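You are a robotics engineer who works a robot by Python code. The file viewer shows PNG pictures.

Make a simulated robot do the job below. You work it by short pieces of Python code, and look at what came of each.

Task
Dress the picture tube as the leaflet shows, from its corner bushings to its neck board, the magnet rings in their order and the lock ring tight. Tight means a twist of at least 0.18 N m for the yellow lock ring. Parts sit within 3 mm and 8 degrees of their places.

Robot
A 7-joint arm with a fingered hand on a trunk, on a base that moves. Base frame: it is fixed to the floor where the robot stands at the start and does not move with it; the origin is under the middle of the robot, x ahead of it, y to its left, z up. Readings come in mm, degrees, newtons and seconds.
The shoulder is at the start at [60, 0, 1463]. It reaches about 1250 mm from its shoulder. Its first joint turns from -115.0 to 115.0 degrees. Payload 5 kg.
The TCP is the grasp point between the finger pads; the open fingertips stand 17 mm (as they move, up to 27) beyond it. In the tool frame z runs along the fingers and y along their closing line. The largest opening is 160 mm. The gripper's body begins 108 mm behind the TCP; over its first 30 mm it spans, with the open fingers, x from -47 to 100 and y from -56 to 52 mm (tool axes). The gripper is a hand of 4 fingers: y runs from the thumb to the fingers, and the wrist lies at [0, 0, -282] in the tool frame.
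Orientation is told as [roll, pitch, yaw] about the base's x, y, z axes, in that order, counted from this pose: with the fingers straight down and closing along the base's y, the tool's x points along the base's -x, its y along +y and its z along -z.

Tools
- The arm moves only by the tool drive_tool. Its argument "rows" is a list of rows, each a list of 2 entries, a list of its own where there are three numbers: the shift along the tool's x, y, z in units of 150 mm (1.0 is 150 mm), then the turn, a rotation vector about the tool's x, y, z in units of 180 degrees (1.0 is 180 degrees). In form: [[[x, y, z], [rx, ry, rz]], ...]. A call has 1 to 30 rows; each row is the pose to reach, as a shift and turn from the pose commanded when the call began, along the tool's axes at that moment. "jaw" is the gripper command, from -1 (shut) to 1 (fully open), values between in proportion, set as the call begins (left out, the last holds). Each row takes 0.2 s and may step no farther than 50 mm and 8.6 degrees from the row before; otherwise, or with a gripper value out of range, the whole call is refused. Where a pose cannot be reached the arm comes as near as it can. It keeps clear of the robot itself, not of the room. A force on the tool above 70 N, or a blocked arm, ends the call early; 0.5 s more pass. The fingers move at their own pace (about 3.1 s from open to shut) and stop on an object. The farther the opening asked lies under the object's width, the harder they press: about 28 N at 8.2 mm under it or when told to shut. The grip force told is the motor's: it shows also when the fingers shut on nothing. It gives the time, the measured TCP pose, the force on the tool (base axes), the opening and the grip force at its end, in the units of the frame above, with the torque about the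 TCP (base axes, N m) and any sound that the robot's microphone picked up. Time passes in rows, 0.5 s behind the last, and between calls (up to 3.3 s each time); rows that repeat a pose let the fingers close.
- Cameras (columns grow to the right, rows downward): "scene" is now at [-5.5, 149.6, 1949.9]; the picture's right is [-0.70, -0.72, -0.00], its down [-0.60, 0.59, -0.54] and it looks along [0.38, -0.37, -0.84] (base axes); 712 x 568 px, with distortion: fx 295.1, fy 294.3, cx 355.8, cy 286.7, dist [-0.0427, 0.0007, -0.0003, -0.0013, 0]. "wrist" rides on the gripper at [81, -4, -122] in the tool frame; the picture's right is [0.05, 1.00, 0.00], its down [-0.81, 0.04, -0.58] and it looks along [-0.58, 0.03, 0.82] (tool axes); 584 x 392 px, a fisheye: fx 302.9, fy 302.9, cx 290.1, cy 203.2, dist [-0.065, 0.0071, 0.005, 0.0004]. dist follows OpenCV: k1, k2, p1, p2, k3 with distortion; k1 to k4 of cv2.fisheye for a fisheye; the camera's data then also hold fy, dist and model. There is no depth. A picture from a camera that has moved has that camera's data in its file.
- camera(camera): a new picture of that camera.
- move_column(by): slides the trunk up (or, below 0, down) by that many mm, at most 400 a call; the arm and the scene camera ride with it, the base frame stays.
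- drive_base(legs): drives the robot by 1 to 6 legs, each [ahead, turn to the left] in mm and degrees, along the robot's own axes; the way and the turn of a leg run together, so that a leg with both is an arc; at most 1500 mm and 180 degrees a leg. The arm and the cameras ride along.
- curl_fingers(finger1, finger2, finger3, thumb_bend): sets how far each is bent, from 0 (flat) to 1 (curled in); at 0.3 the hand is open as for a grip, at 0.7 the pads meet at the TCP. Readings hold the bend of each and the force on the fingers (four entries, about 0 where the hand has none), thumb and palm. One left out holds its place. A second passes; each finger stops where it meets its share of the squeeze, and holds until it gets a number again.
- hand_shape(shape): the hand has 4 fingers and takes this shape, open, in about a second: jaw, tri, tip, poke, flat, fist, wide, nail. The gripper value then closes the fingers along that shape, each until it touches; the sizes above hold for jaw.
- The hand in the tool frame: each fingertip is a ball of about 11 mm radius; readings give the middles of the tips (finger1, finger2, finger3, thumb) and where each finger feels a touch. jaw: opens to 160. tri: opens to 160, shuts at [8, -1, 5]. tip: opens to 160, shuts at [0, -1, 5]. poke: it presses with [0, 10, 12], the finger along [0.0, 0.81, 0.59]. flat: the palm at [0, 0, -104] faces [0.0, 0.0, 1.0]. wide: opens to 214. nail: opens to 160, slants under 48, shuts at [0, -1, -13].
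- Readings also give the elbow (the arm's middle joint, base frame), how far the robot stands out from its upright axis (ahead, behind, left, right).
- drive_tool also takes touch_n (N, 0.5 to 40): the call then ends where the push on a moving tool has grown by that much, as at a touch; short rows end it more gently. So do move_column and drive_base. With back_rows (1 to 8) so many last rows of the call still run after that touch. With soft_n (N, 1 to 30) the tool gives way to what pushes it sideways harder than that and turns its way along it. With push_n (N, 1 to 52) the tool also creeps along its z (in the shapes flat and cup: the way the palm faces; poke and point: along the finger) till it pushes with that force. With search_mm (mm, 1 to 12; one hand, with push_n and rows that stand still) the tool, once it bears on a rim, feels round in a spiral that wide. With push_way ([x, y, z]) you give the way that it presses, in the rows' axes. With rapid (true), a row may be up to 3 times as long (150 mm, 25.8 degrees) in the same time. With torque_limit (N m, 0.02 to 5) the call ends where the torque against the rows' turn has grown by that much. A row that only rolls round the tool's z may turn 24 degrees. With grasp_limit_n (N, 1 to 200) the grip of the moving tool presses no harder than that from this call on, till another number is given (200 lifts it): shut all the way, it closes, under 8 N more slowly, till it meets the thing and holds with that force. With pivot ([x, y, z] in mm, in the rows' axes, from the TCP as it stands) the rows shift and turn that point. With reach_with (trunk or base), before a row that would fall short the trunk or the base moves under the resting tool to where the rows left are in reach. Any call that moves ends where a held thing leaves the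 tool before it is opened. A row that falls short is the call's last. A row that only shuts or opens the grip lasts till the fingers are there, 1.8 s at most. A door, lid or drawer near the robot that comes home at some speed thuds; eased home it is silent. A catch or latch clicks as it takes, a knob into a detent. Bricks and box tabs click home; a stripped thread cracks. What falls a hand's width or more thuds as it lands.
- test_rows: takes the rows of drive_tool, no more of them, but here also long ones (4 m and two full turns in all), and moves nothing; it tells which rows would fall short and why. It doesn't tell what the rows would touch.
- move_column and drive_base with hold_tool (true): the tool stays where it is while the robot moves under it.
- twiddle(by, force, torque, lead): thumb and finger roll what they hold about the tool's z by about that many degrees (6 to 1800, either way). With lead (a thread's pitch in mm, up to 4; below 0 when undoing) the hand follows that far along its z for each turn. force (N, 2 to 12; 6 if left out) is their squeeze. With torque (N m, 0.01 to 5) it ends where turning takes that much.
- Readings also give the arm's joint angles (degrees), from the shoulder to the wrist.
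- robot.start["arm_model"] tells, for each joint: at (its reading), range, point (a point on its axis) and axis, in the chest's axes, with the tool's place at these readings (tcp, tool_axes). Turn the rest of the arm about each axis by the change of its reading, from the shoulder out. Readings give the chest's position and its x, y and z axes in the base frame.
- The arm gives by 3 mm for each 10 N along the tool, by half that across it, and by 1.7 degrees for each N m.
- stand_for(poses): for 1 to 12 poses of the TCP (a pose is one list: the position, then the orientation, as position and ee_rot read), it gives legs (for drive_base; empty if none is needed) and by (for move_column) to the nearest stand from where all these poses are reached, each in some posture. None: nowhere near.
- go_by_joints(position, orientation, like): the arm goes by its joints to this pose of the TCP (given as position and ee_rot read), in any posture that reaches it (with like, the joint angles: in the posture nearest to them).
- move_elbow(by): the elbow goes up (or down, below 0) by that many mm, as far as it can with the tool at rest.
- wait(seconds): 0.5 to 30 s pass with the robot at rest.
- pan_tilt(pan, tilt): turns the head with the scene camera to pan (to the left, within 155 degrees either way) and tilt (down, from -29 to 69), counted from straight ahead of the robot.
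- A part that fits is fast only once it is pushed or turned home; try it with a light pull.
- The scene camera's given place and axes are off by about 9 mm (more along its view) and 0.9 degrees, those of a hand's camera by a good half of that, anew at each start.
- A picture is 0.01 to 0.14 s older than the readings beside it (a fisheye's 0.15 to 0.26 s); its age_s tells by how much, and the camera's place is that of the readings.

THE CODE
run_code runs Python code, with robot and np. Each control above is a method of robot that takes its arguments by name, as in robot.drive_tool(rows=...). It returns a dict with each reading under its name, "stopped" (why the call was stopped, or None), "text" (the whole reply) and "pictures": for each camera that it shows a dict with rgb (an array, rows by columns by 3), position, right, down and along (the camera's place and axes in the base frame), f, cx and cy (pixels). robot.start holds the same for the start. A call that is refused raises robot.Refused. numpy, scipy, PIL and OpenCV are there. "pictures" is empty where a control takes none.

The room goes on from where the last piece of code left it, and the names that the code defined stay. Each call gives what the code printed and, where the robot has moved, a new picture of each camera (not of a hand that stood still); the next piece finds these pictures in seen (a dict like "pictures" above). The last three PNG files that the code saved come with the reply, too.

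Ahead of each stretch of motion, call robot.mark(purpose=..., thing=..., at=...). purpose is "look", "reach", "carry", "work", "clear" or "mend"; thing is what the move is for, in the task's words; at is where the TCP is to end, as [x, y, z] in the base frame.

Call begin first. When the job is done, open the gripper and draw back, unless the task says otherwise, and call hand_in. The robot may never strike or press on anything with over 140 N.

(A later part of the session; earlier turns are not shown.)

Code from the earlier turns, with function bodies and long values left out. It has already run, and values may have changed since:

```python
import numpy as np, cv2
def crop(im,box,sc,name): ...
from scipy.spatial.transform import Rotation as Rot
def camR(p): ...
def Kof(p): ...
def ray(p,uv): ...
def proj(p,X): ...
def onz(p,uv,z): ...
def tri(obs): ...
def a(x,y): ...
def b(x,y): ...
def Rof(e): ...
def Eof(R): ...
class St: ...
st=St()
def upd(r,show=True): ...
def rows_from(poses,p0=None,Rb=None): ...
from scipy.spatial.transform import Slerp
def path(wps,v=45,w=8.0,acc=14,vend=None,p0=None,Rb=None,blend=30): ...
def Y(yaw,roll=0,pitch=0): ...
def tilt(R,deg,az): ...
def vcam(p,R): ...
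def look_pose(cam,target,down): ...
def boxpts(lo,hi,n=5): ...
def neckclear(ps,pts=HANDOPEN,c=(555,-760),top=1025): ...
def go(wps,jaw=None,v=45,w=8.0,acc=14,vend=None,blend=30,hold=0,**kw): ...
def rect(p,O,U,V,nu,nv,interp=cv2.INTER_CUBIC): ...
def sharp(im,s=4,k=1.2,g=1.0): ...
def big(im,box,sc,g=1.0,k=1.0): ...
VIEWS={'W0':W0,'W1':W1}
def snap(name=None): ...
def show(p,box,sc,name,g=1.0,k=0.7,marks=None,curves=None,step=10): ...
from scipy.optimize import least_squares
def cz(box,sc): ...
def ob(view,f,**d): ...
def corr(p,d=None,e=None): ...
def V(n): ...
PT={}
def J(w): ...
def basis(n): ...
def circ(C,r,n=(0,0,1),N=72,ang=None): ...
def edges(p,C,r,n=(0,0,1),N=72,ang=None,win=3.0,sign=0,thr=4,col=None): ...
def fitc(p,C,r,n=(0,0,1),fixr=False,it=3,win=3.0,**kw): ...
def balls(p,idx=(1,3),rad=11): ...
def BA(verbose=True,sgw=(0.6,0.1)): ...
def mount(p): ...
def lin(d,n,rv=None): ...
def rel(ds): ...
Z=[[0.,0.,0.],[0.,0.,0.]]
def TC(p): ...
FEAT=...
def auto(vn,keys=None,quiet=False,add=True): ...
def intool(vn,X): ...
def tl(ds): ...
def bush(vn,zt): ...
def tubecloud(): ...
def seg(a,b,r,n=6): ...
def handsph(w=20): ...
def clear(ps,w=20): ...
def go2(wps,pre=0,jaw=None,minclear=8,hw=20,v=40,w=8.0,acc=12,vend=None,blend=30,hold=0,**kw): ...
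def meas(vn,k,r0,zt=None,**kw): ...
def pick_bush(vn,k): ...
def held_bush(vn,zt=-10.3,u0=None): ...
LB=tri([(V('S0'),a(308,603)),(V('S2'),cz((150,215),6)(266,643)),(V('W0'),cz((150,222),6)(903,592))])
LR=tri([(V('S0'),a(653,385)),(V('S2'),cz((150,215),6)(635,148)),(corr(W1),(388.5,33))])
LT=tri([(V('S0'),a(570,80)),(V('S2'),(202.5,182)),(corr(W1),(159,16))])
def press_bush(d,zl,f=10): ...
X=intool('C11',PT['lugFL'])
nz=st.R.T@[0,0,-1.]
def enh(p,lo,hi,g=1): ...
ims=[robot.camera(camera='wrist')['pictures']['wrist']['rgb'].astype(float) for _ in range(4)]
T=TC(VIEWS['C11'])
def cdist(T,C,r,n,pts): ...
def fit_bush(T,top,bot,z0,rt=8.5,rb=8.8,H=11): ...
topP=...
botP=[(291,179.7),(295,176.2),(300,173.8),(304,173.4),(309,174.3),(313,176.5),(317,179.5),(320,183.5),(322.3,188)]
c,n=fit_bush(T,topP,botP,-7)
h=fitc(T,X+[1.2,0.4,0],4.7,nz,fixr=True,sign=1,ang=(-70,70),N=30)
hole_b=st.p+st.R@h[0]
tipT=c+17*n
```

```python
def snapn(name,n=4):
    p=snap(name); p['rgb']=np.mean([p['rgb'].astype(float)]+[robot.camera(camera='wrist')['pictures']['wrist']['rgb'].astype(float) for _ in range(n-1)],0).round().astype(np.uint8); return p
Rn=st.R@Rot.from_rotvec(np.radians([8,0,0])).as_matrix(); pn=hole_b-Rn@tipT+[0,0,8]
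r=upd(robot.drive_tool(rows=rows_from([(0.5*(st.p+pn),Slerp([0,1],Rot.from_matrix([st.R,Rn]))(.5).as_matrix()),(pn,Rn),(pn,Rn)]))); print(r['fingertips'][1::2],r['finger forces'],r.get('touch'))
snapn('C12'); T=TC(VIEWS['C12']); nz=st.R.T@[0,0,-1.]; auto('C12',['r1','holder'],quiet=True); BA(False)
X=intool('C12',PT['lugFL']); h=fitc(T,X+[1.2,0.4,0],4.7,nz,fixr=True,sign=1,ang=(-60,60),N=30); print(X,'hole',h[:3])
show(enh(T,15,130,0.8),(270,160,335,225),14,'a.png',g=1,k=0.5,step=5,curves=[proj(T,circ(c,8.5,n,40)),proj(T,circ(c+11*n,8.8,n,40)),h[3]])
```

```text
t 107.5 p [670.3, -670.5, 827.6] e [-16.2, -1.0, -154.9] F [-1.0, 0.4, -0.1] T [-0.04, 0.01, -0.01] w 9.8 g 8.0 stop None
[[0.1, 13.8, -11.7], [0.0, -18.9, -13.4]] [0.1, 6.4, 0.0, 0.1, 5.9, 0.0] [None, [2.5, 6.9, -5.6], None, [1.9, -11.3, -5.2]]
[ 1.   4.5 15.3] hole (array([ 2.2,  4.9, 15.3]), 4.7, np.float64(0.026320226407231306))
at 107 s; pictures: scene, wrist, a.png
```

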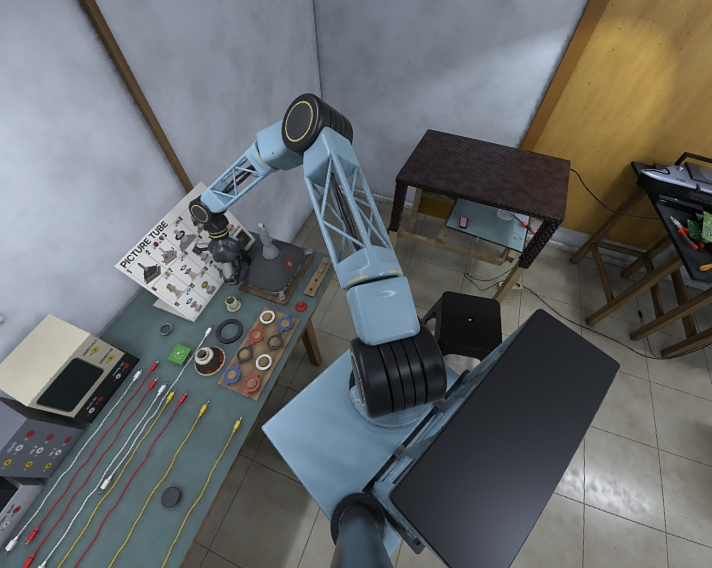

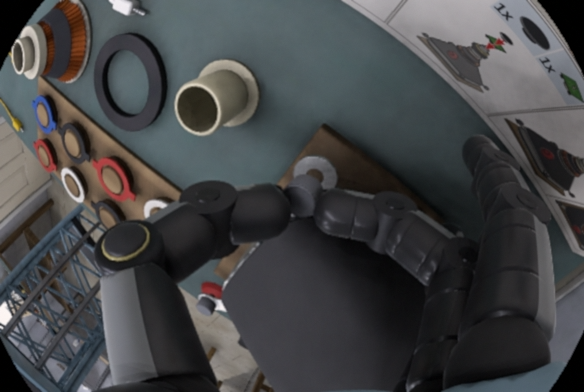

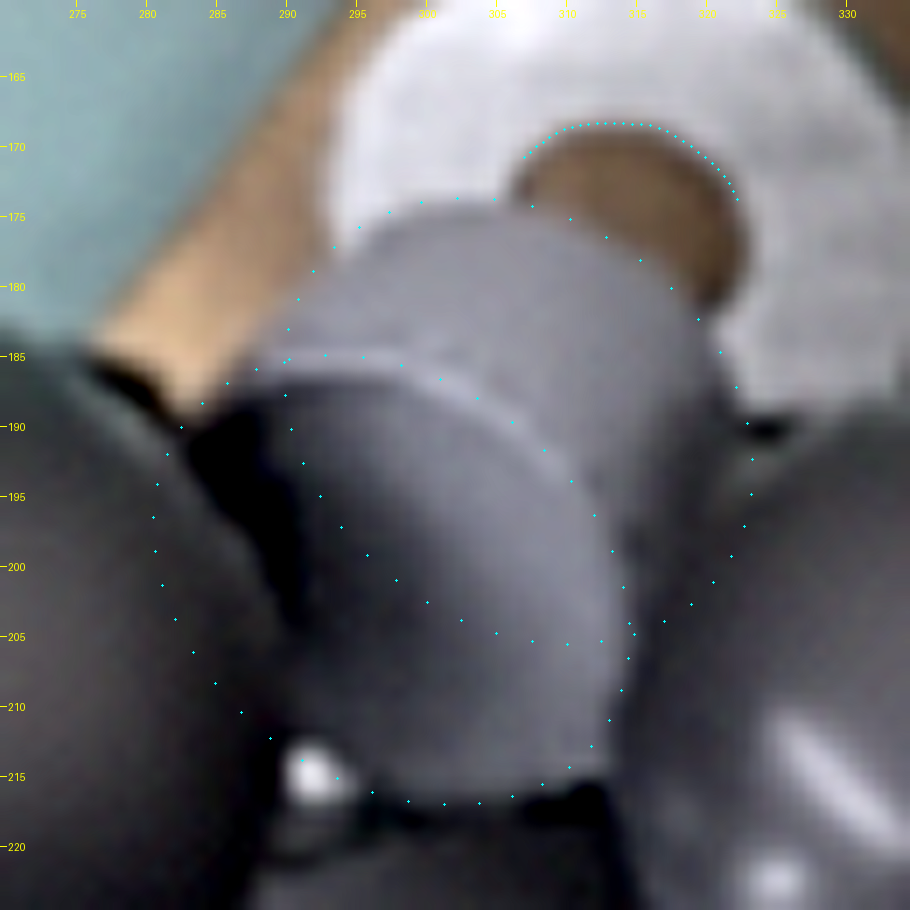

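```python
robot.mark(purpose='work',thing='corner bushing',at=[670,-669,813])
z0=st.p[2]; o=st.R@np.array([-0.2,0.1,0])
r=upd(robot.drive_tool(rows=rel([o+[0,0,-z] for z in (3,6,8,9,10,11,12,13,14,15,16,17,17)]),touch_n=9)); print(z0-st.p[2],r['fingertips'][1::2],r['finger forces'],r.get('touch'))
snapn('C13'); T=TC(VIEWS['C13']); nz=st.R.T@[0,0,-1.]; auto('C13',['r1','holder'],quiet=True); BA(False)
X=intool('C13',PT['lugFL'])+[1.2,.4,0]; print(X)
show(enh(T,15,130,0.8),(270,160,335,225),14,'a.png',g=1,k=0.5,step=5,curves=[proj(T,circ(X,11.7,nz,40)),proj(T,circ(X-11*nz,8.5,nz,30))])
```

```text
t 110.3 p [670.5, -668.1, 815.6] e [-16.2, -1.1, -154.9] F [-1.4, 1.0, 1.7] T [0.04, 0.0, 0.0] w 9.8 g 8.1 stop stopped in row 12: the force on the tool changed by as much as was asked; the commanded pose now lies on the row's line, as far along as the tool got
12.0 [[0.0, 13.2, -11.2], [0.0, -20.0, -15.3]] [0.1, 7.6, 0.0, 0.0, 9.1, 0.0] [None, [3.0, 6.9, -6.6], None, [2.4, -10.4, -5.0]]
[2.8 2.3 4.5]
at 110 s; pictures: scene, wrist, a.png
```

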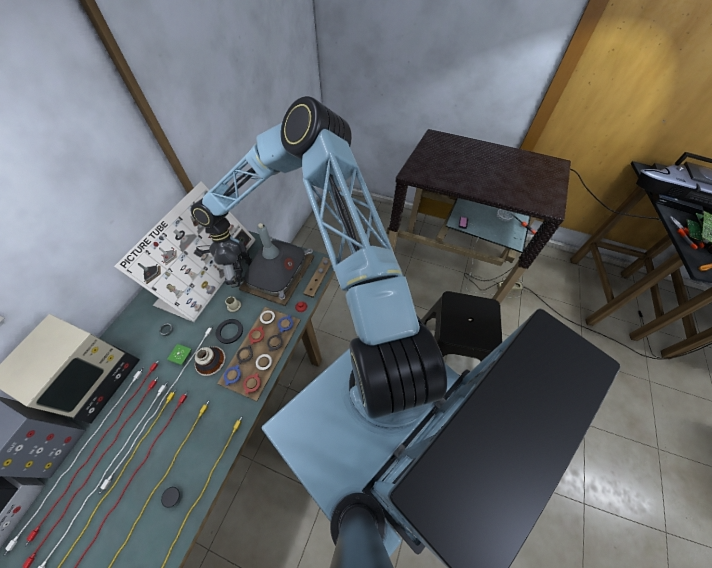

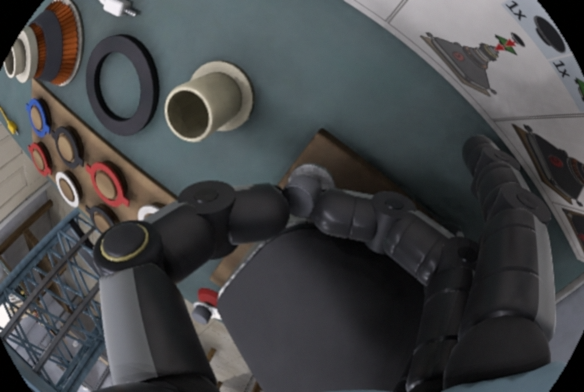

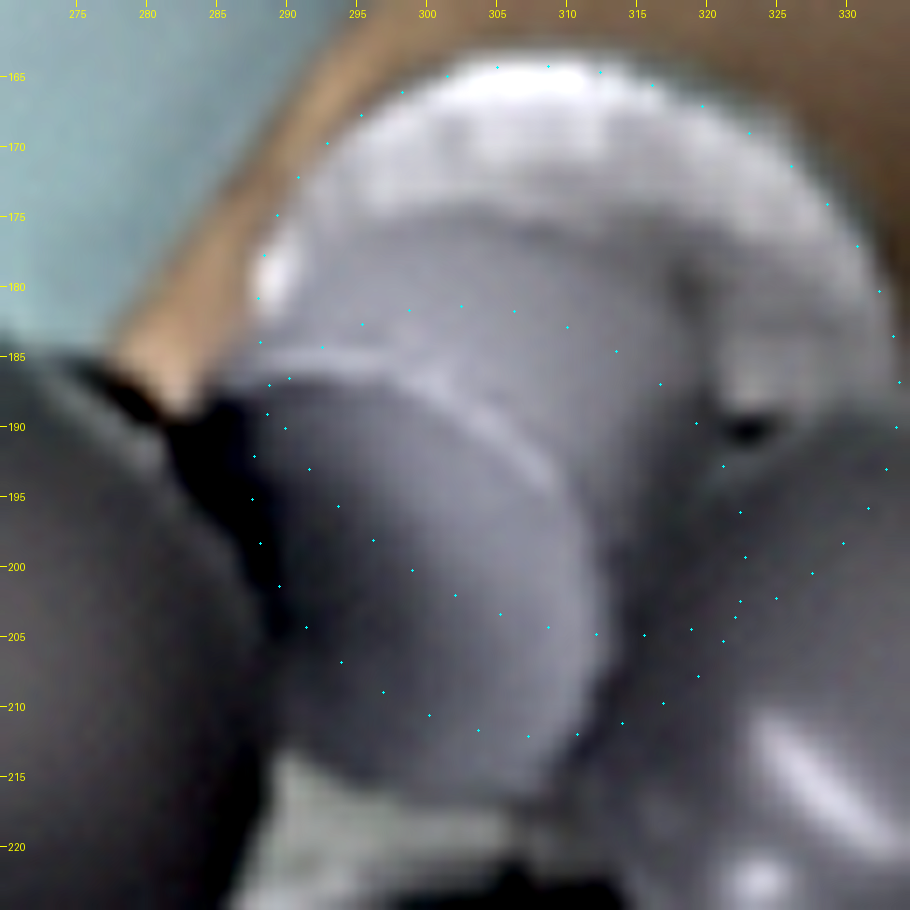

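```python
yh=st.R[:,1].copy(); yh[2]=0; yh/=np.linalg.norm(yh); z0=st.p[2]
r=upd(robot.drive_tool(rows=rel([yh*y+[0,0,-z] for y,z in ((1,.7),(2,1.4),(3,2),(3.8,3),(3.8,4),(3.8,5),(3.8,5.5),(3.8,5.5))]),touch_n=13)); print(z0-st.p[2],r['fingertips'][1::2],r['finger forces'],r.get('touch'),[l for l in r['text'].split('\n') if 'sound' in l])
snapn('C14'); T=TC(VIEWS['C14']); nz=st.R.T@[0,0,-1.]; auto('C14',['r1','holder'],quiet=True); BA(False)
X=intool('C14',PT['lugFL'])+[1.2,.4,0]; print(X,st.R.T@r['ft_force'])
show(enh(T,15,130,0.8),(270,160,335,225),14,'a.png',g=1,k=0.5,step=5,curves=[proj(T,circ(X,11.7,nz,40)),proj(T,circ(X-11*nz,8.5,nz,30))])
```

```text
t 112.2 p [671.1, -670.5, 815.6] e [-16.3, -1.1, -155.0] F [-4.2, 4.5, 4.0] T [0.08, 0.03, 0.04] w 10.2 g 4.6 stop stopped in row 7: the force on the tool changed by as much as was asked; the commanded pose now lies on the row's line, as far along as the tool got
0.0 [[0.0, 13.2, -11.2], [-0.2, -21.2, -13.6]] [0.0, 4.0, 0.1, 0.0, 11.2, 0.1] [None, [4.7, 5.2, -2.7], None, [0.6, -13.2, -4.8]] []
[ 2.4 -0.2  5.6] [-2.  -6.7 -2.2]
at 112 s; pictures: scene, wrist, a.png
```

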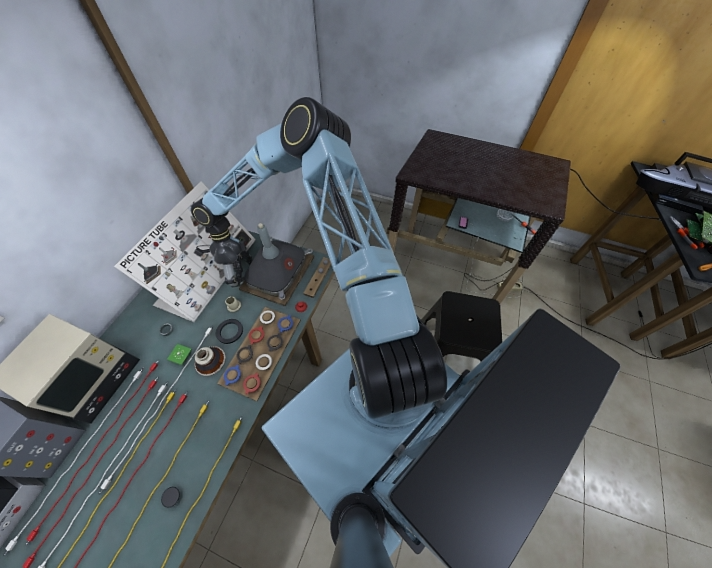

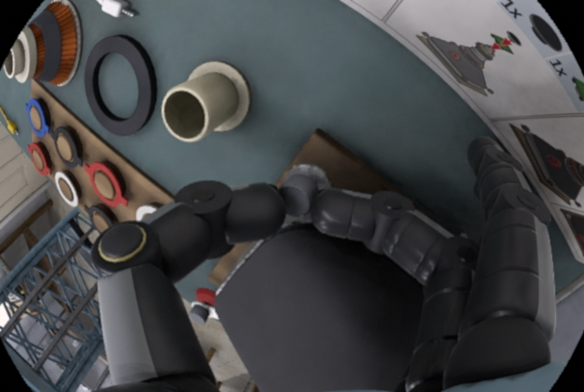

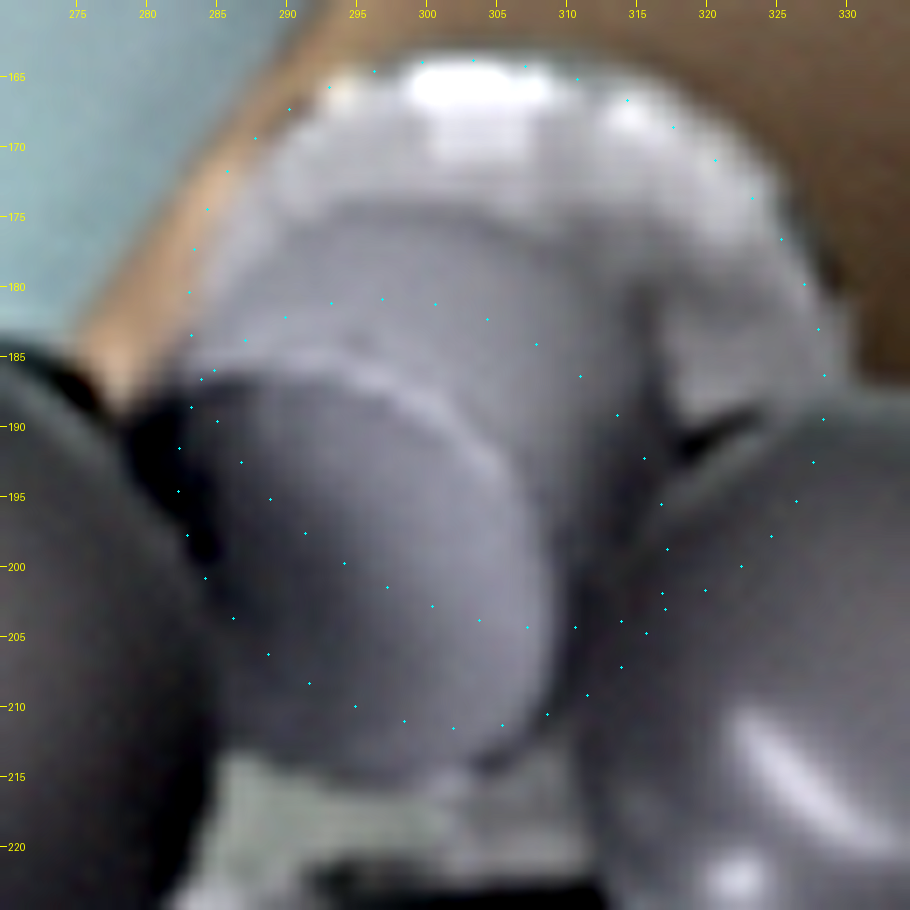

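```python
robot.mark(purpose='mend',thing='corner bushing',at=[671,-668,835])
p0=st.p-yh*2.0+[0,0,0.7]
q=p0+st.R@np.array([30,124,-14]); nL=np.cross(LB[0]-LR[0],LT[0]-LR[0]); nL/=np.linalg.norm(nL); print('spare finger to leaflet',abs((q-LR[0])@nL)-10.5)
r=upd(robot.drive_tool(rows=rows_from([(p0,st.R)])))
Rv=Y(205); sl=Slerp([0,1],Rot.from_matrix([st.R,Rv])); pe=np.array([671.5,-668.5,836])
ps=[(st.p,st.R),(st.p+[0,0,1],st.R)]+[(st.p+(pe-st.p)*f,sl(g).as_matrix()) for f,g in((.25,.3),(.6,.7),(1,1))]
r=upd(robot.drive_tool(rows=rows_from(ps),jaw=J(26))); print(r['fingertips'],r['finger forces'])
snapn('C15'); T=TC(VIEWS['C15']); nz=st.R.T@[0,0,-1.]; auto('C15',['r1','holder'],quiet=True); BA(False)
X=intool('C15',PT['lugFL'])+[1.2,.4,0]; print(X)
show(enh(T,15,150,0.8),(270,135,340,215),12,'a.png',g=1,k=0.5,step=5,curves=[proj(T,circ(X,11.7,nz,40)),proj(T,circ(X-11*nz,8.5,nz,30))])
```

```text
spare finger to leaflet 1.4719885838010835
t 112.8 p [671.6, -670.9, 816.5] e [-16.3, -1.1, -155.0] F [-1.8, 3.0, 2.9] T [0.05, 0.02, -0.03] w 10.4 g 4.8 stop None
t 115.2 p [671.4, -669.2, 835.7] e [0.0, 0.2, -154.8] F [-0.1, -0.6, -0.5] T [0.05, 0.02, 0.0] w 26.1 g 0.0 stop None
[[30.1, 124.4, -15.2], [0.0, 22.9, -10.7], [-30.1, 123.8, -13.5], [-0.5, -26.8, -14.5]] [0.0, 0.0, 0.0, 0.0, 0.1, 0.1]
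[ 1.3  1.9 25. ]
at 115 s; pictures: scene, wrist, a.png
```

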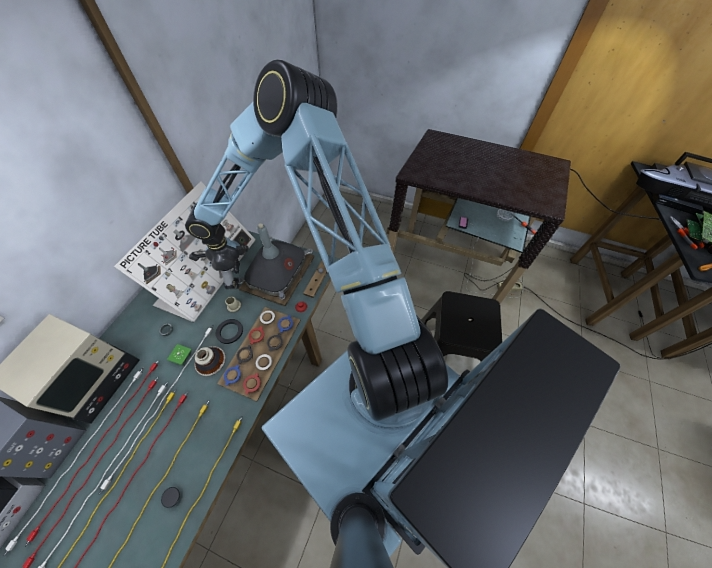

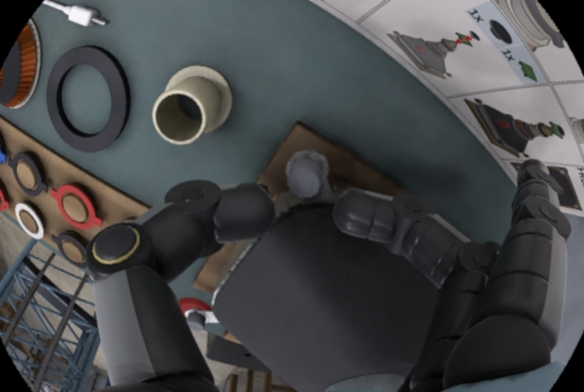

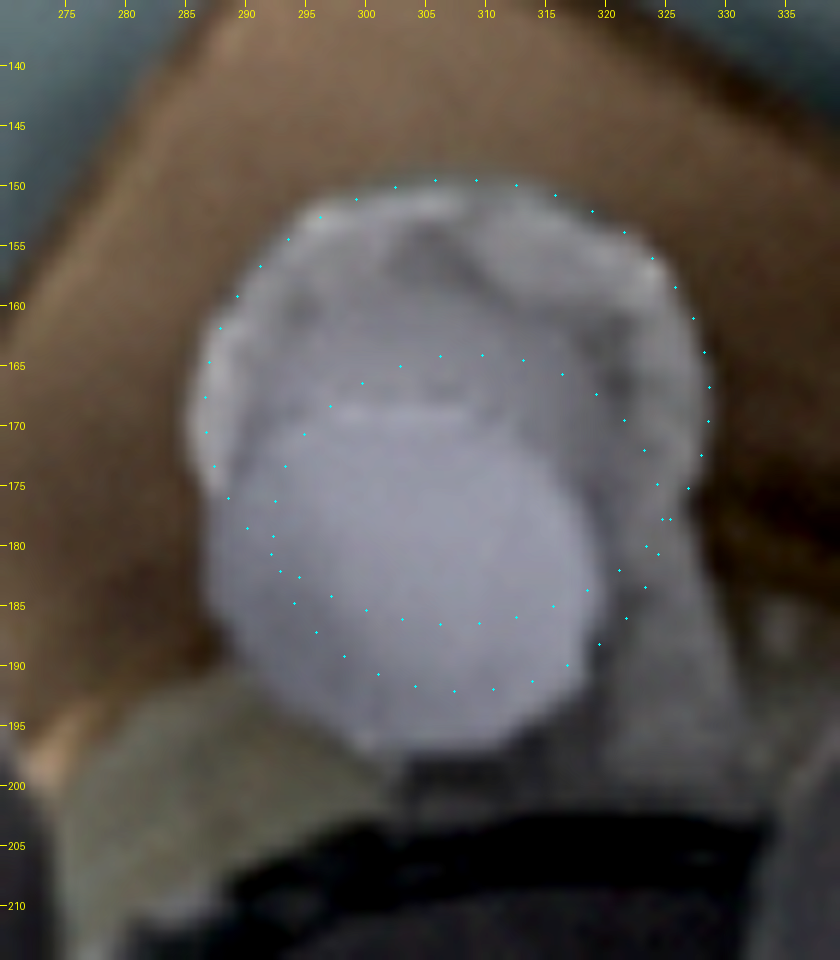

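```python
robot.mark(purpose='work',thing='corner bushing',at=[671,-668,820])
z0=st.p[2]
r=upd(robot.drive_tool(rows=tl([[0.8,-2,1],[0.8,-5,3],[0.8,-5.5,5],[0.8,-5.5,6],[0.8,-5.5,7]]),jaw=-1,grasp_limit_n=15)); print(r['fingertips'][1::2],r['finger forces'],r.get('touch'))
r=upd(robot.drive_tool(rows=tl([[0,y,z] for y,z in((0,2),(0,3.5),(0.2,5),(.8,6),(1.5,7),(2.1,8),(2.5,9),(2.7,10),(2.7,11),(2.7,12),(2.7,13),(2.7,14),(2.7,15))]),touch_n=15)); print(z0-st.p[2],r['fingertips'][1::2],r['finger forces'],r.get('touch'),[l for l in r['text'].split('\n') if 'sound' in l])
snapn('C16'); T=TC(VIEWS['C16']); nz=st.R.T@[0,0,-1.]; auto('C16',['r1','holder'],quiet=True); BA(False)
X=intool('C16',PT['lugFL'])+[1.2,.4,0]; print(X)
show(enh(T,15,150,0.8),(275,145,345,225),12,'a.png',g=1,k=0.5,step=5,curves=[proj(T,circ(X,11.7,nz,40)),proj(T,circ(X-11*nz,8.5,nz,30))])
```

```text
t 116.7 p [668.2, -663.3, 827.8] e [0.6, 0.0, -154.9] F [0.1, 0.2, -0.3] T [0.0, -0.02, -0.01] w 0.0 g 1.1 stop None
[[0.7, 6.4, -10.4], [0.6, -13.7, -13.6]] [0.0, 0.0, 0.0, 0.0, 0.0, 0.0] None
t 119.6 p [670.4, -666.3, 817.9] e [0.7, 0.1, -155.0] F [-1.8, -0.4, 12.6] T [-0.03, -0.03, -0.01] w 0.0 g 15.0 stop None
17.800000000000068 [[-0.2, 5.8, -13.3], [0.2, -10.1, -15.1]] [0.0, 0.1, 0.0, 0.0, 0.0, 0.1] None []
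[0.8 3.6 6.1]
at 120 s; pictures: scene, wrist, a.png
```

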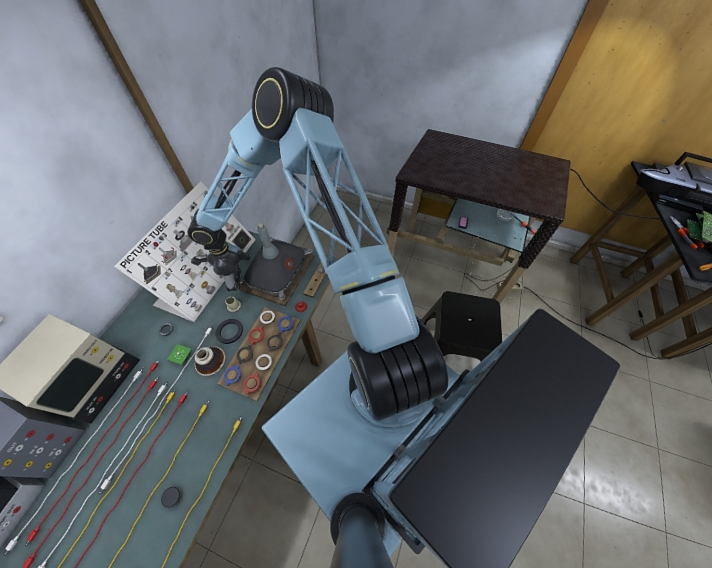

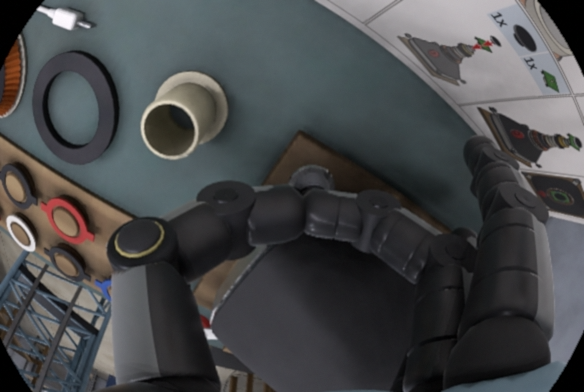

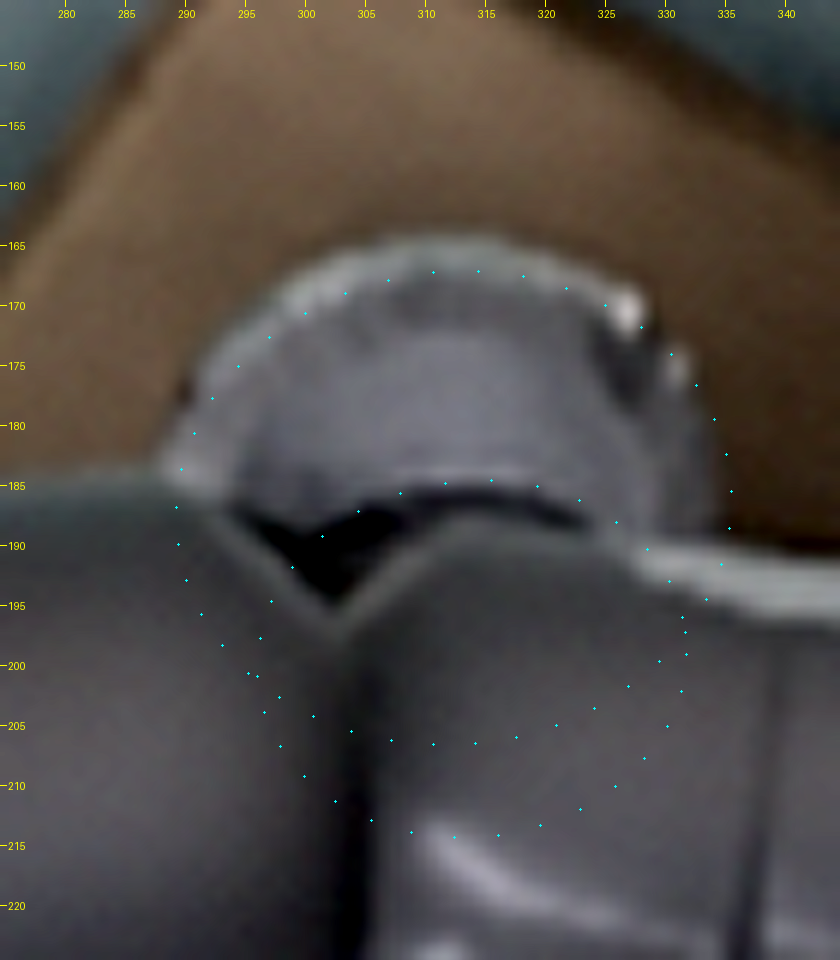

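```python
robot.mark(purpose='reach',thing='corner bushing',at=[408,-820,776])
wp=[([672,-650,895],Y(205)),([590,-590,920],Y(182)),([450,-635,905],Y(145)),([405,-790,865],Y(120)),([408,-820,798],Y(118))]
r=go2(wp,blend=45,v=42,minclear=10,jaw=J(28)); snap('D0'); auto('D0',['b3','b4','lugNR']); BA(False)
C,E=meas('D0','b3',8.2,col=[0,0,-1]); print(r['fingertips'])
```

```text
rows 18 clear (np.float64(14.5), 0, [-30.0, 95.0, 5.0, 12.0])
t 123.7 p [407.3, -820.2, 793.8] e [0.3, -0.5, 118.4] F [-0.7, 0.0, 0.3] T [-0.03, 0.02, 0.0] w 27.4 g 0.1 stop None
   j [35.0, 49.8, 14.6, 116.4, -37.3, 18.8, 132.2] ff [0.0, 0.1, 0.0, 0.0, 0.0, 0.0] []
D0 b3 [ 408.1 -820.   782.3] 8.24 65 True
D0 b4 [ 404.4 -865.2  782.2] 8.5 54 True
D0 lugNR [ 472.7 -878.7  810.8] 11.79 31 False
b3 tool [-1.1 -1.4 12.8] r 8.21 res 0.09 72
[[29.5, 121.3, -11.1], [-1.0, 24.0, -12.7], [-29.7, 122.5, -13.1], [0.1, -27.5, -14.0]]
at 124 s; pictures: scene, wrist
```

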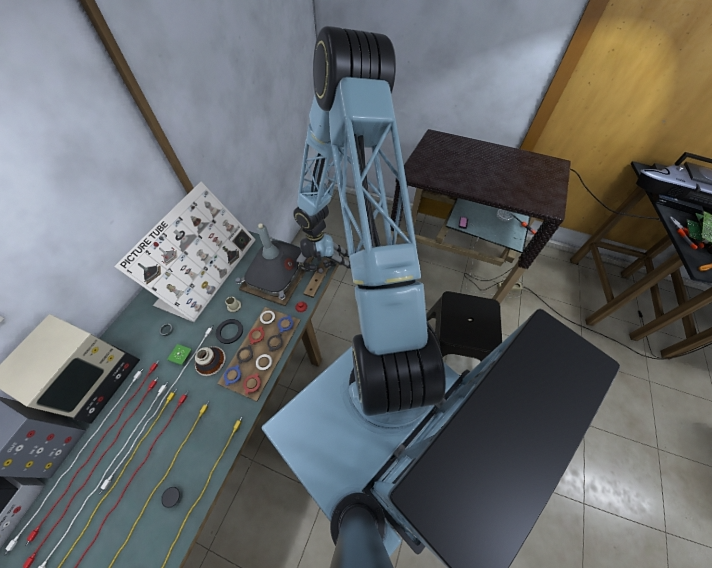

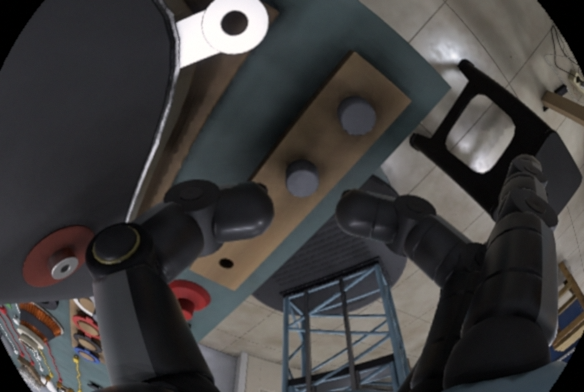

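```python
def pick_b(C):
    d=C-np.array([-1.0,-1.8,-6.3]); n=max(3,int(d[2]/6)+1)
    r=upd(robot.drive_tool(rows=tl([[d[0],d[1],d[2]*(1-(1-(i+1)/n)**1.6)] for i in range(n)])))
    r=upd(robot.drive_tool(rows=[Z]*7,jaw=-1,grasp_limit_n=9)); print(r['fingertips'][1::2],r['finger forces'],r.get('touch'),st.R.T@r['ft_force'])
pick_b(C); FEAT.pop('b3'); snapn('D1'); show(enh(TC(VIEWS['D1']),10,140,.8),(265,160,340,230),12,'a.png',k=.5,step=5)
```

```text
t 124.7 p [408.5, -819.7, 774.8] e [0.3, -0.5, 118.4] F [0.0, -0.2, -0.4] T [0.02, 0.0, 0.01] w 27.4 g 0.0 stop None
t 127.2 p [407.0, -820.5, 775.9] e [0.2, -0.3, 118.3] F [-1.7, 0.0, 2.8] T [-0.04, 0.01, -0.02] w 9.7 g 9.2 stop None
[[-0.1, 13.8, -12.1], [-0.1, -18.9, -13.7]] [0.0, 8.5, 0.0, 0.0, 6.8, 0.1] [None, [1.3, 6.7, -3.9], None, [1.1, -9.5, -4.0]] [-0.8  1.5 -2.8]
at 127 s; pictures: scene, wrist, a.png
```

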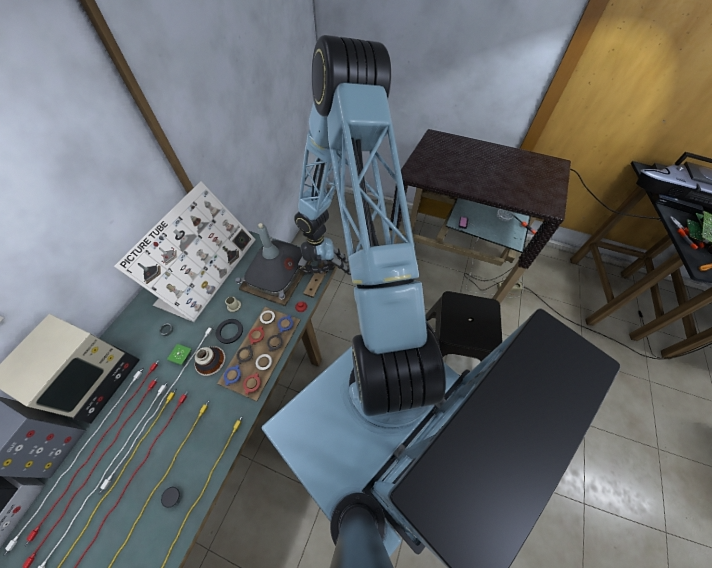

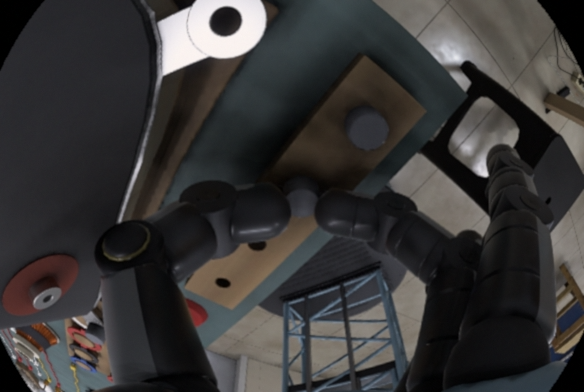

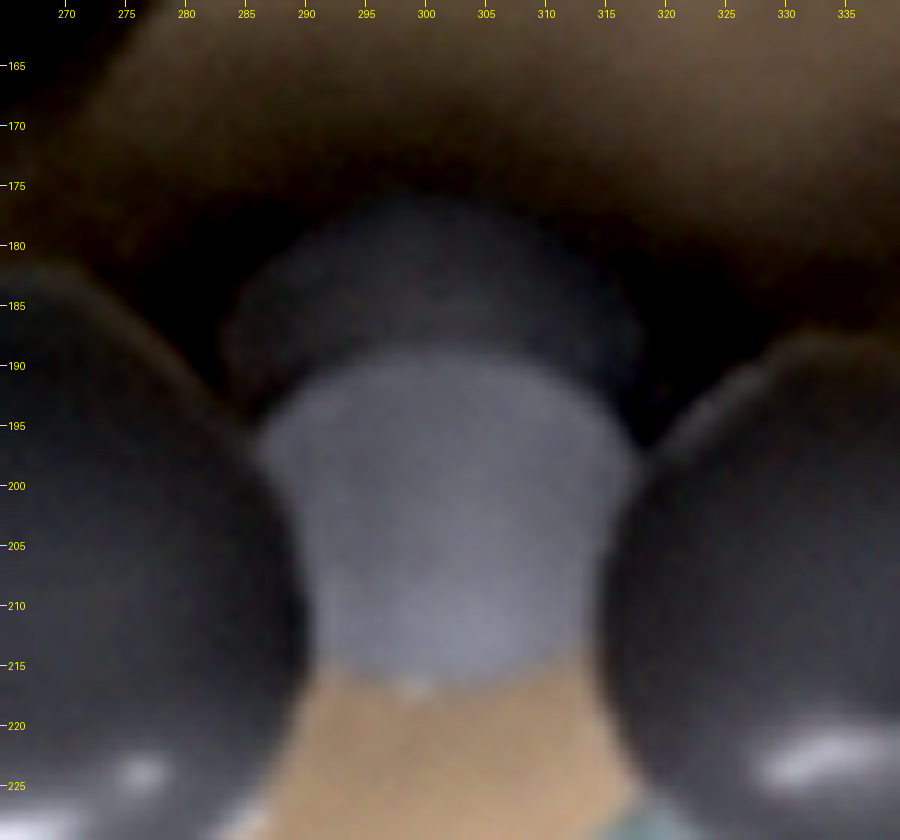

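```python
robot.mark(purpose='carry',thing='corner bushing',at=[653,-891,817])
r=upd(robot.drive_tool(rows=rel([[0,0,z] for z in (3,8,15,24)]))); print(r['fingertips'][1::2],r['finger forces'],r.get('touch'))
snapn('D2'); t,b_=held_bush('D2',-5.5); show(enh(TC(VIEWS['D2']),10,140,.8),(265,150,340,230),12,'a.png',k=.5,step=5,curves=[t[3],b_[3]])
```

```text
t 128.4 p [408.4, -820.2, 799.3] e [0.2, -0.1, 118.4] F [0.0, -0.3, 0.4] T [0.0, 0.05, 0.0] w 8.9 g 9.1 stop None
[[-0.1, 13.8, -12.1], [0.0, -19.1, -13.3]] [0.0, 7.1, 0.1, 0.0, 7.2, 0.0] [None, [-0.2, 6.6, -2.2], None, [0.9, -10.3, -2.2]]
D2 top [-0.3 -3.4 -5.5] 0.07 bottom [-0.4 -2.4  5.5] 0.09
at 128 s; pictures: scene, wrist, a.png
```

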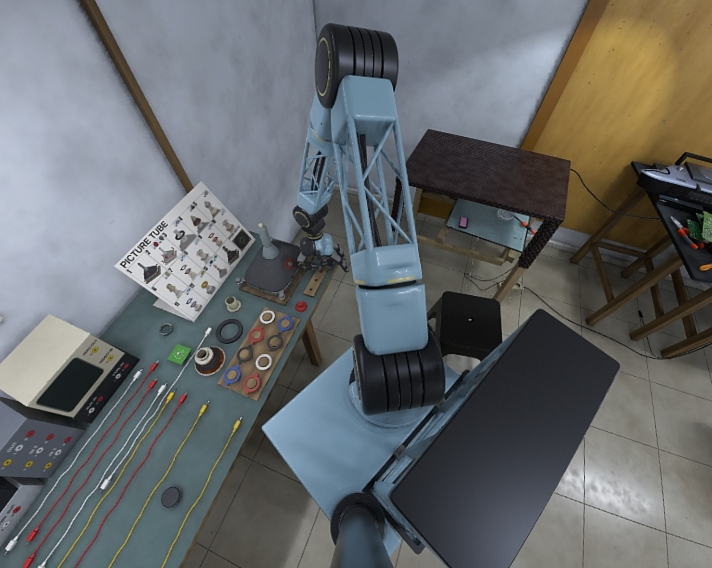

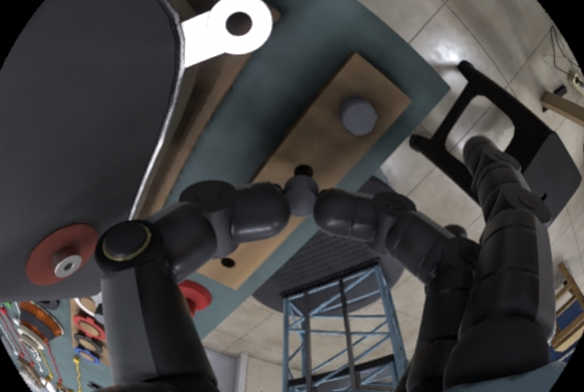

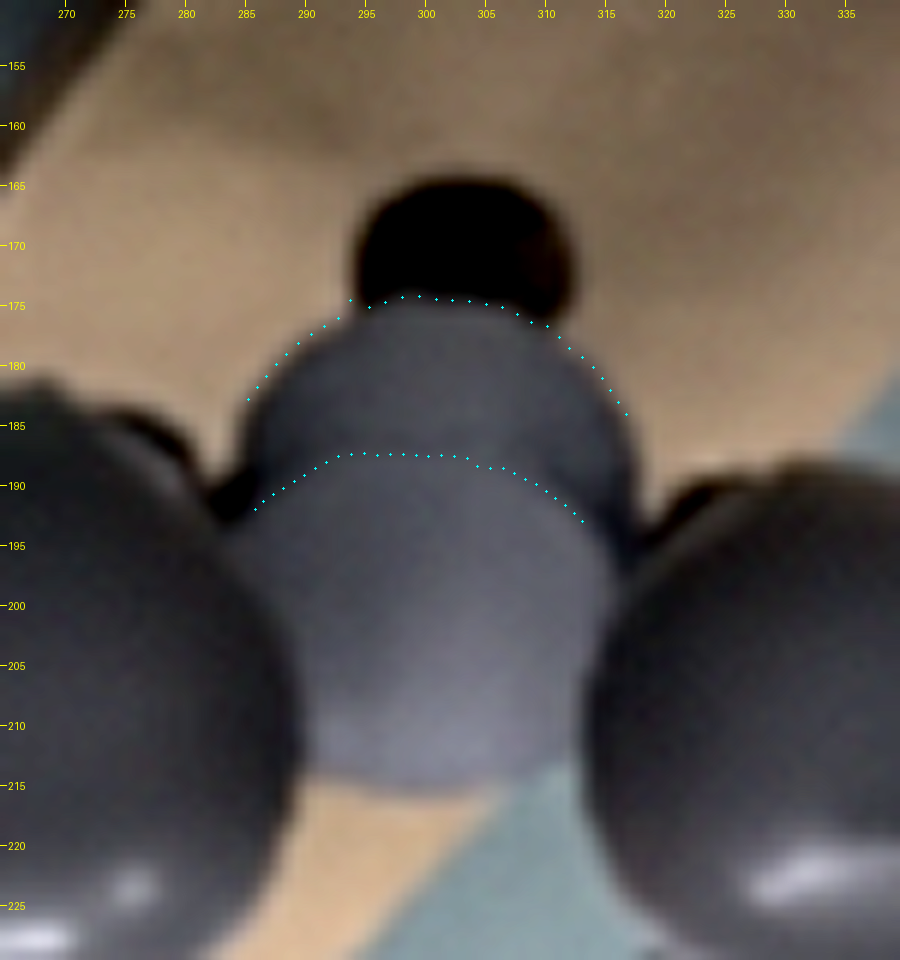

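```python
PT['lugFR']=PT['lugFL']+PT['lugNR']-PT['lugNL']; F_=PT['lugFR']; print(F_)
wp=[([420,-880,865],Y(118)),([560,-930,875],Y(122)),([F_[0],F_[1]-5,870],Y(125)),([F_[0]-1,F_[1]+1,846],Y(125))]
print(clear([(F_+[0,0,5],Y(125))]))
r=go2(wp,blend=35,v=32,minclear=12); print(r.get('touch')); snapn('D3')
t,b_=held_bush('D3',-5.5); C,E=meas('D3','lugFR',11.7,sign=-1); h=fitc(TC(VIEWS['D3']),C,4.7,fixr=True,sign=1,ang=(-90,90),N=40); print('hole',h[:3])
show(enh(TC(VIEWS['D3']),10,200,.8),(265,130,345,230),10,'a.png',k=.5,step=5,curves=[t[3],b_[3],E,h[3]])
```

```text
[ 653.5 -892.3  811.5]
(np.float64(19.1), 0, [0.0, 21.0, -12.0, 12.0])
rows 14 clear (np.float64(22.4), 0, [0.0, -55.0, -40.0, 16.0])
t 131.6 p [651.4, -893.6, 843.6] e [0.3, -0.2, 124.7] F [-0.3, 0.7, 0.3] T [0.0, -0.06, 0.01] w 8.8 g 8.2 stop None
   j [27.5, 60.7, 25.7, 81.1, -32.1, 45.8, 124.9] ff [0.1, 7.0, 0.0, 0.0, 7.2, 0.1] []
[None, [-0.1, 6.7, -2.9], None, [0.9, -11.6, -1.9]]
D3 top [-0.5 -3.  -5.5] 0.07 bottom [-0.5 -2.4  5.5] 0.08
lugFR tool [ 2.2 -2.1 34.1] r 11.95 res 0.04 63
hole (array([ 2.2, -2.1, 34.1]), 4.7, np.float64(0.03537097290414559))
at 132 s; pictures: scene, wrist, a.png
```

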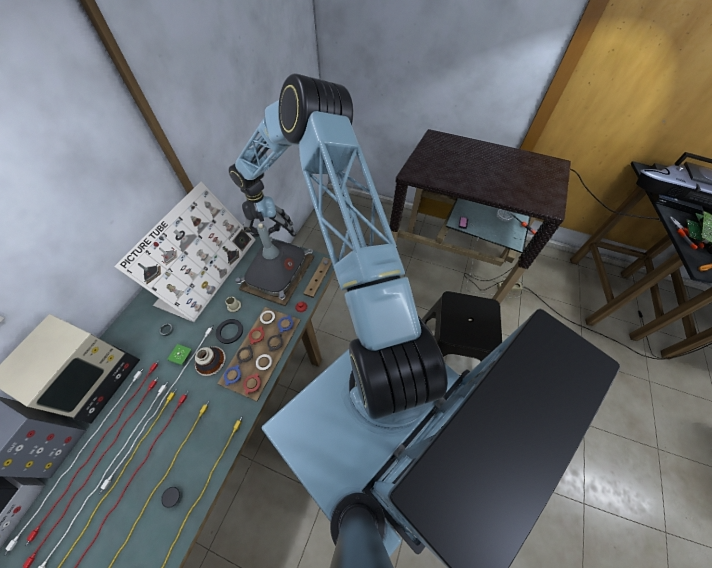

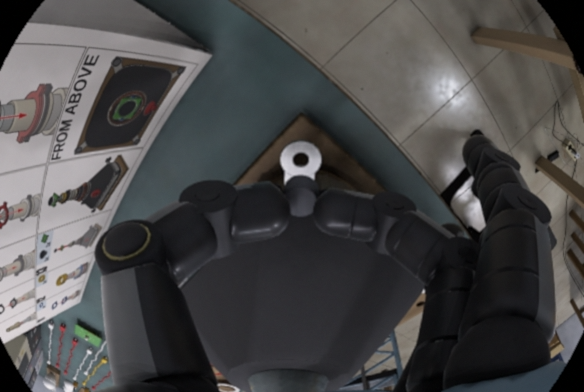

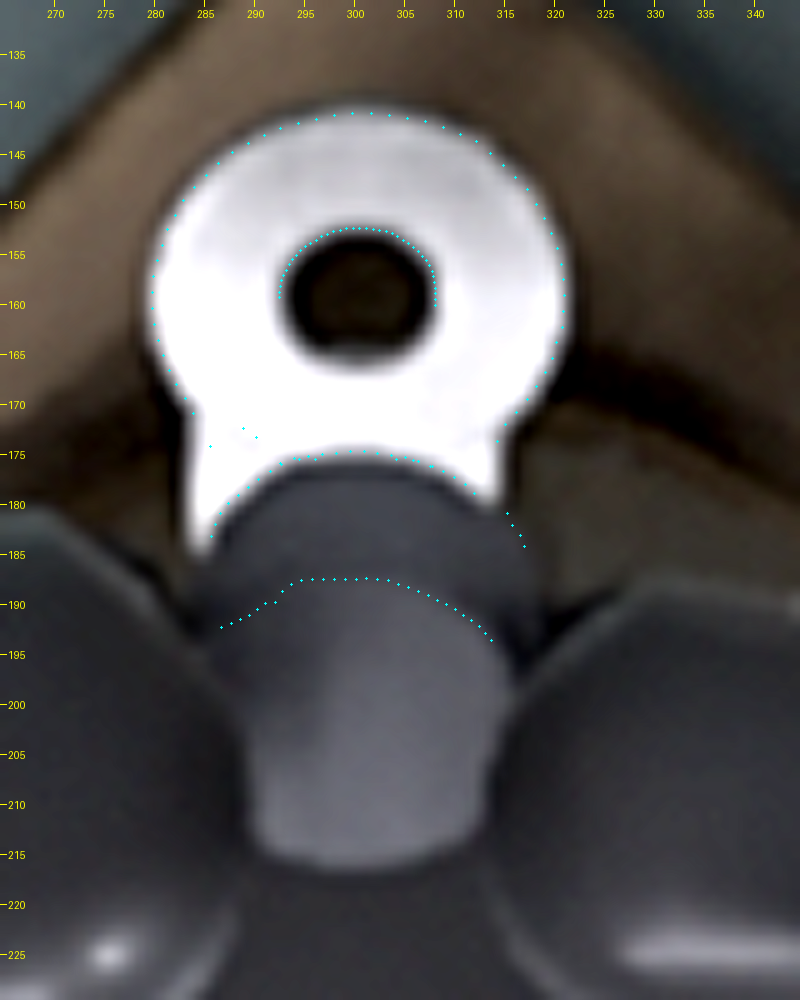

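```python
def bush_check(vn,zl,zt=-5.5):
    snapn(vn); T=TC(VIEWS[vn]); t,b_=held_bush(vn,zt)
    tip=b_[0]+(b_[0]-t[0])*0.4
    o=fitc(T,[tip[0],tip[1],zl],11.9,sign=-1,ang=(-110,110),N=60); h=fitc(T,o[0],4.7,fixr=True,sign=1,ang=(-45,45),N=24,win=2)
    print('outer',o[:3],'hole',h[:3],'tip',tip)
    show(enh(T,10,200,.8),(265,140,345,230),10,'a.png',k=.5,step=5,curves=[t[3],b_[3],o[3],h[3]]); return o,h,tip
r=upd(robot.drive_tool(rows=tl([[3,0,z] for z in (5,10,13)])))
o,h,tip=bush_check('D4',20)
```

```text
t 132.6 p [654.4, -895.1, 832.1] e [0.2, -0.2, 124.7] F [0.1, 0.0, -0.7] T [-0.01, 0.04, 0.01] w 8.8 g 9.7 stop None
D4 top [-0.5 -3.  -5.5] 0.11 bottom [-0.3 -2.5  5.5] 0.17
outer (array([ 0.9, -1.2, 20. ]), np.float64(11.749776734487332), np.float64(0.06670604138745073)) hole (array([ 0.9, -1.2, 20. ]), 4.7, np.float64(0.01879152571169085)) tip [-0.2 -2.2  9.9]
at 133 s; pictures: scene, wrist, a.png
```

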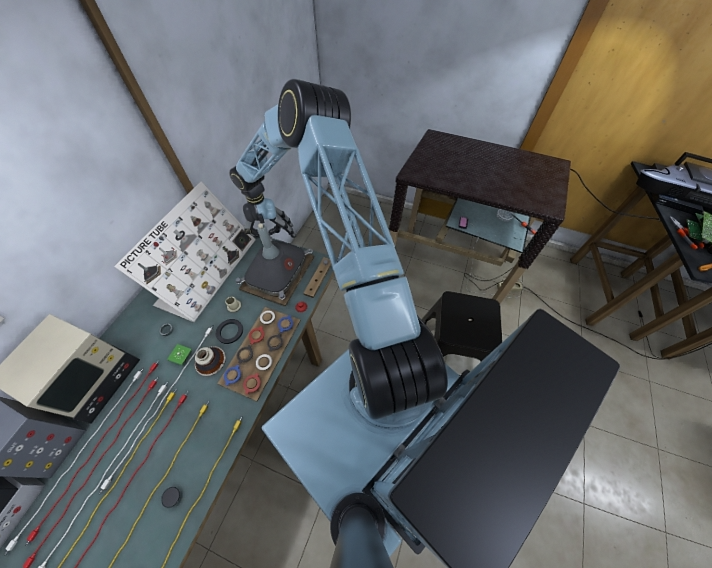

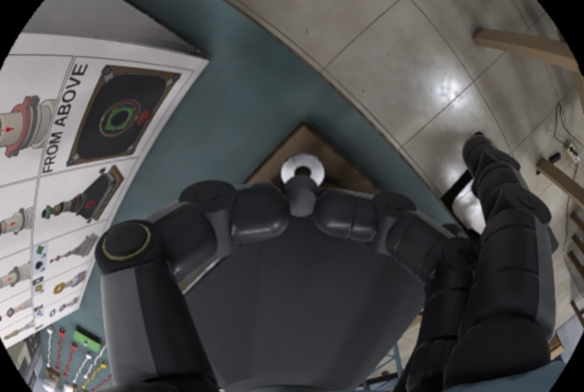

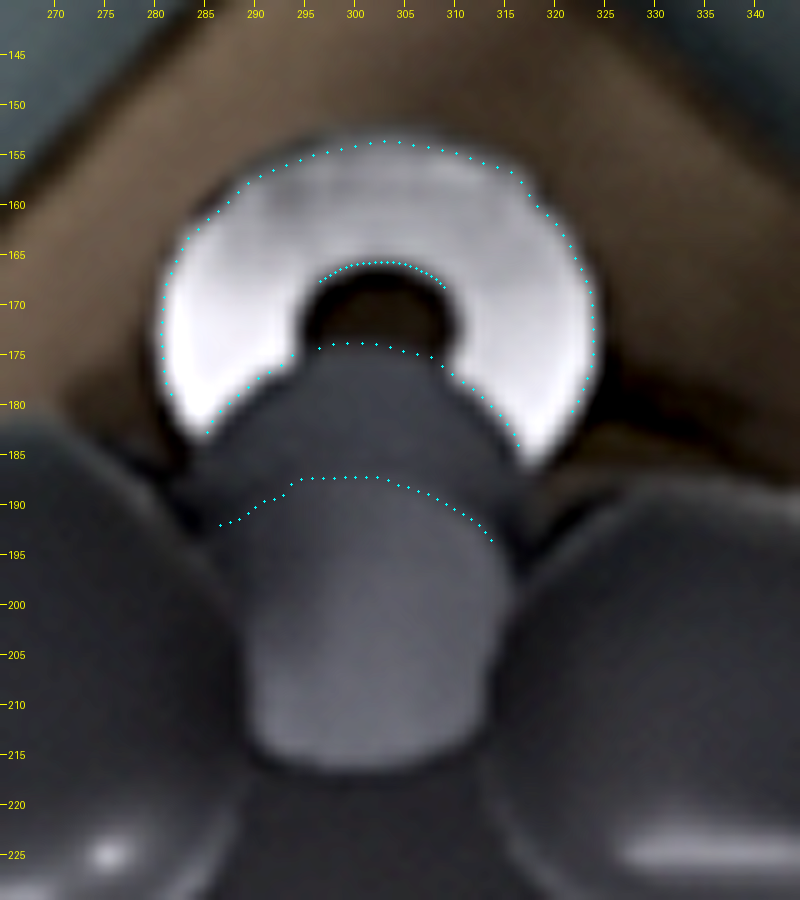

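```python
def bush_after(vn,zl):
    snapn(vn); T=TC(VIEWS[vn]); o=fitc(T,[0,-2,zl],11.9,fixr=True,ang=(-85,85),N=50,win=4); print('lug',o[:3]); X=o[0]
    show(enh(T,10,170,.8),(265,150,345,230),10,'a.png',k=.5,step=5,curves=[o[3],proj(T,circ(X-[0,0,11],8.2,N=30))]); return X
robot.mark(purpose='work',thing='corner bushing',at=[653,-892,817])
z0=st.p[2]
r=upd(robot.drive_tool(rows=tl([[.7,1.0,z] for z in (3,6,8,9.5,11,12.5,14,15.5,17,18.5,20,21)]),touch_n=11)); print(z0-st.p[2],r['fingertips'][1::2],r['finger forces'],r.get('touch'),st.R.T@r['ft_force'])
X=bush_after('D5',st.p[2]-811.5)
```

```text
t 135.1 p [654.2, -896.8, 820.2] e [0.2, -0.2, 124.7] F [-0.6, 1.5, 3.2] T [0.01, 0.0, 0.0] w 9.5 g 9.2 stop stopped in row 10: the force on the tool changed by as much as was asked; the commanded pose now lies on the row's line, as far along as the tool got
11.899999999999977 [[0.2, 13.9, -11.9], [0.2, -20.0, -13.8]] [0.1, 7.5, 0.0, 0.1, 9.0, 0.0] [None, [0.9, 6.7, -3.0], None, [0.1, -11.7, -2.6]] [-1.6 -0.3 -3.2]
lug (array([-0.3, -2.1,  8.7]), 11.9, np.float64(0.19517566983520496))
at 135 s; pictures: scene, wrist, a.png
```

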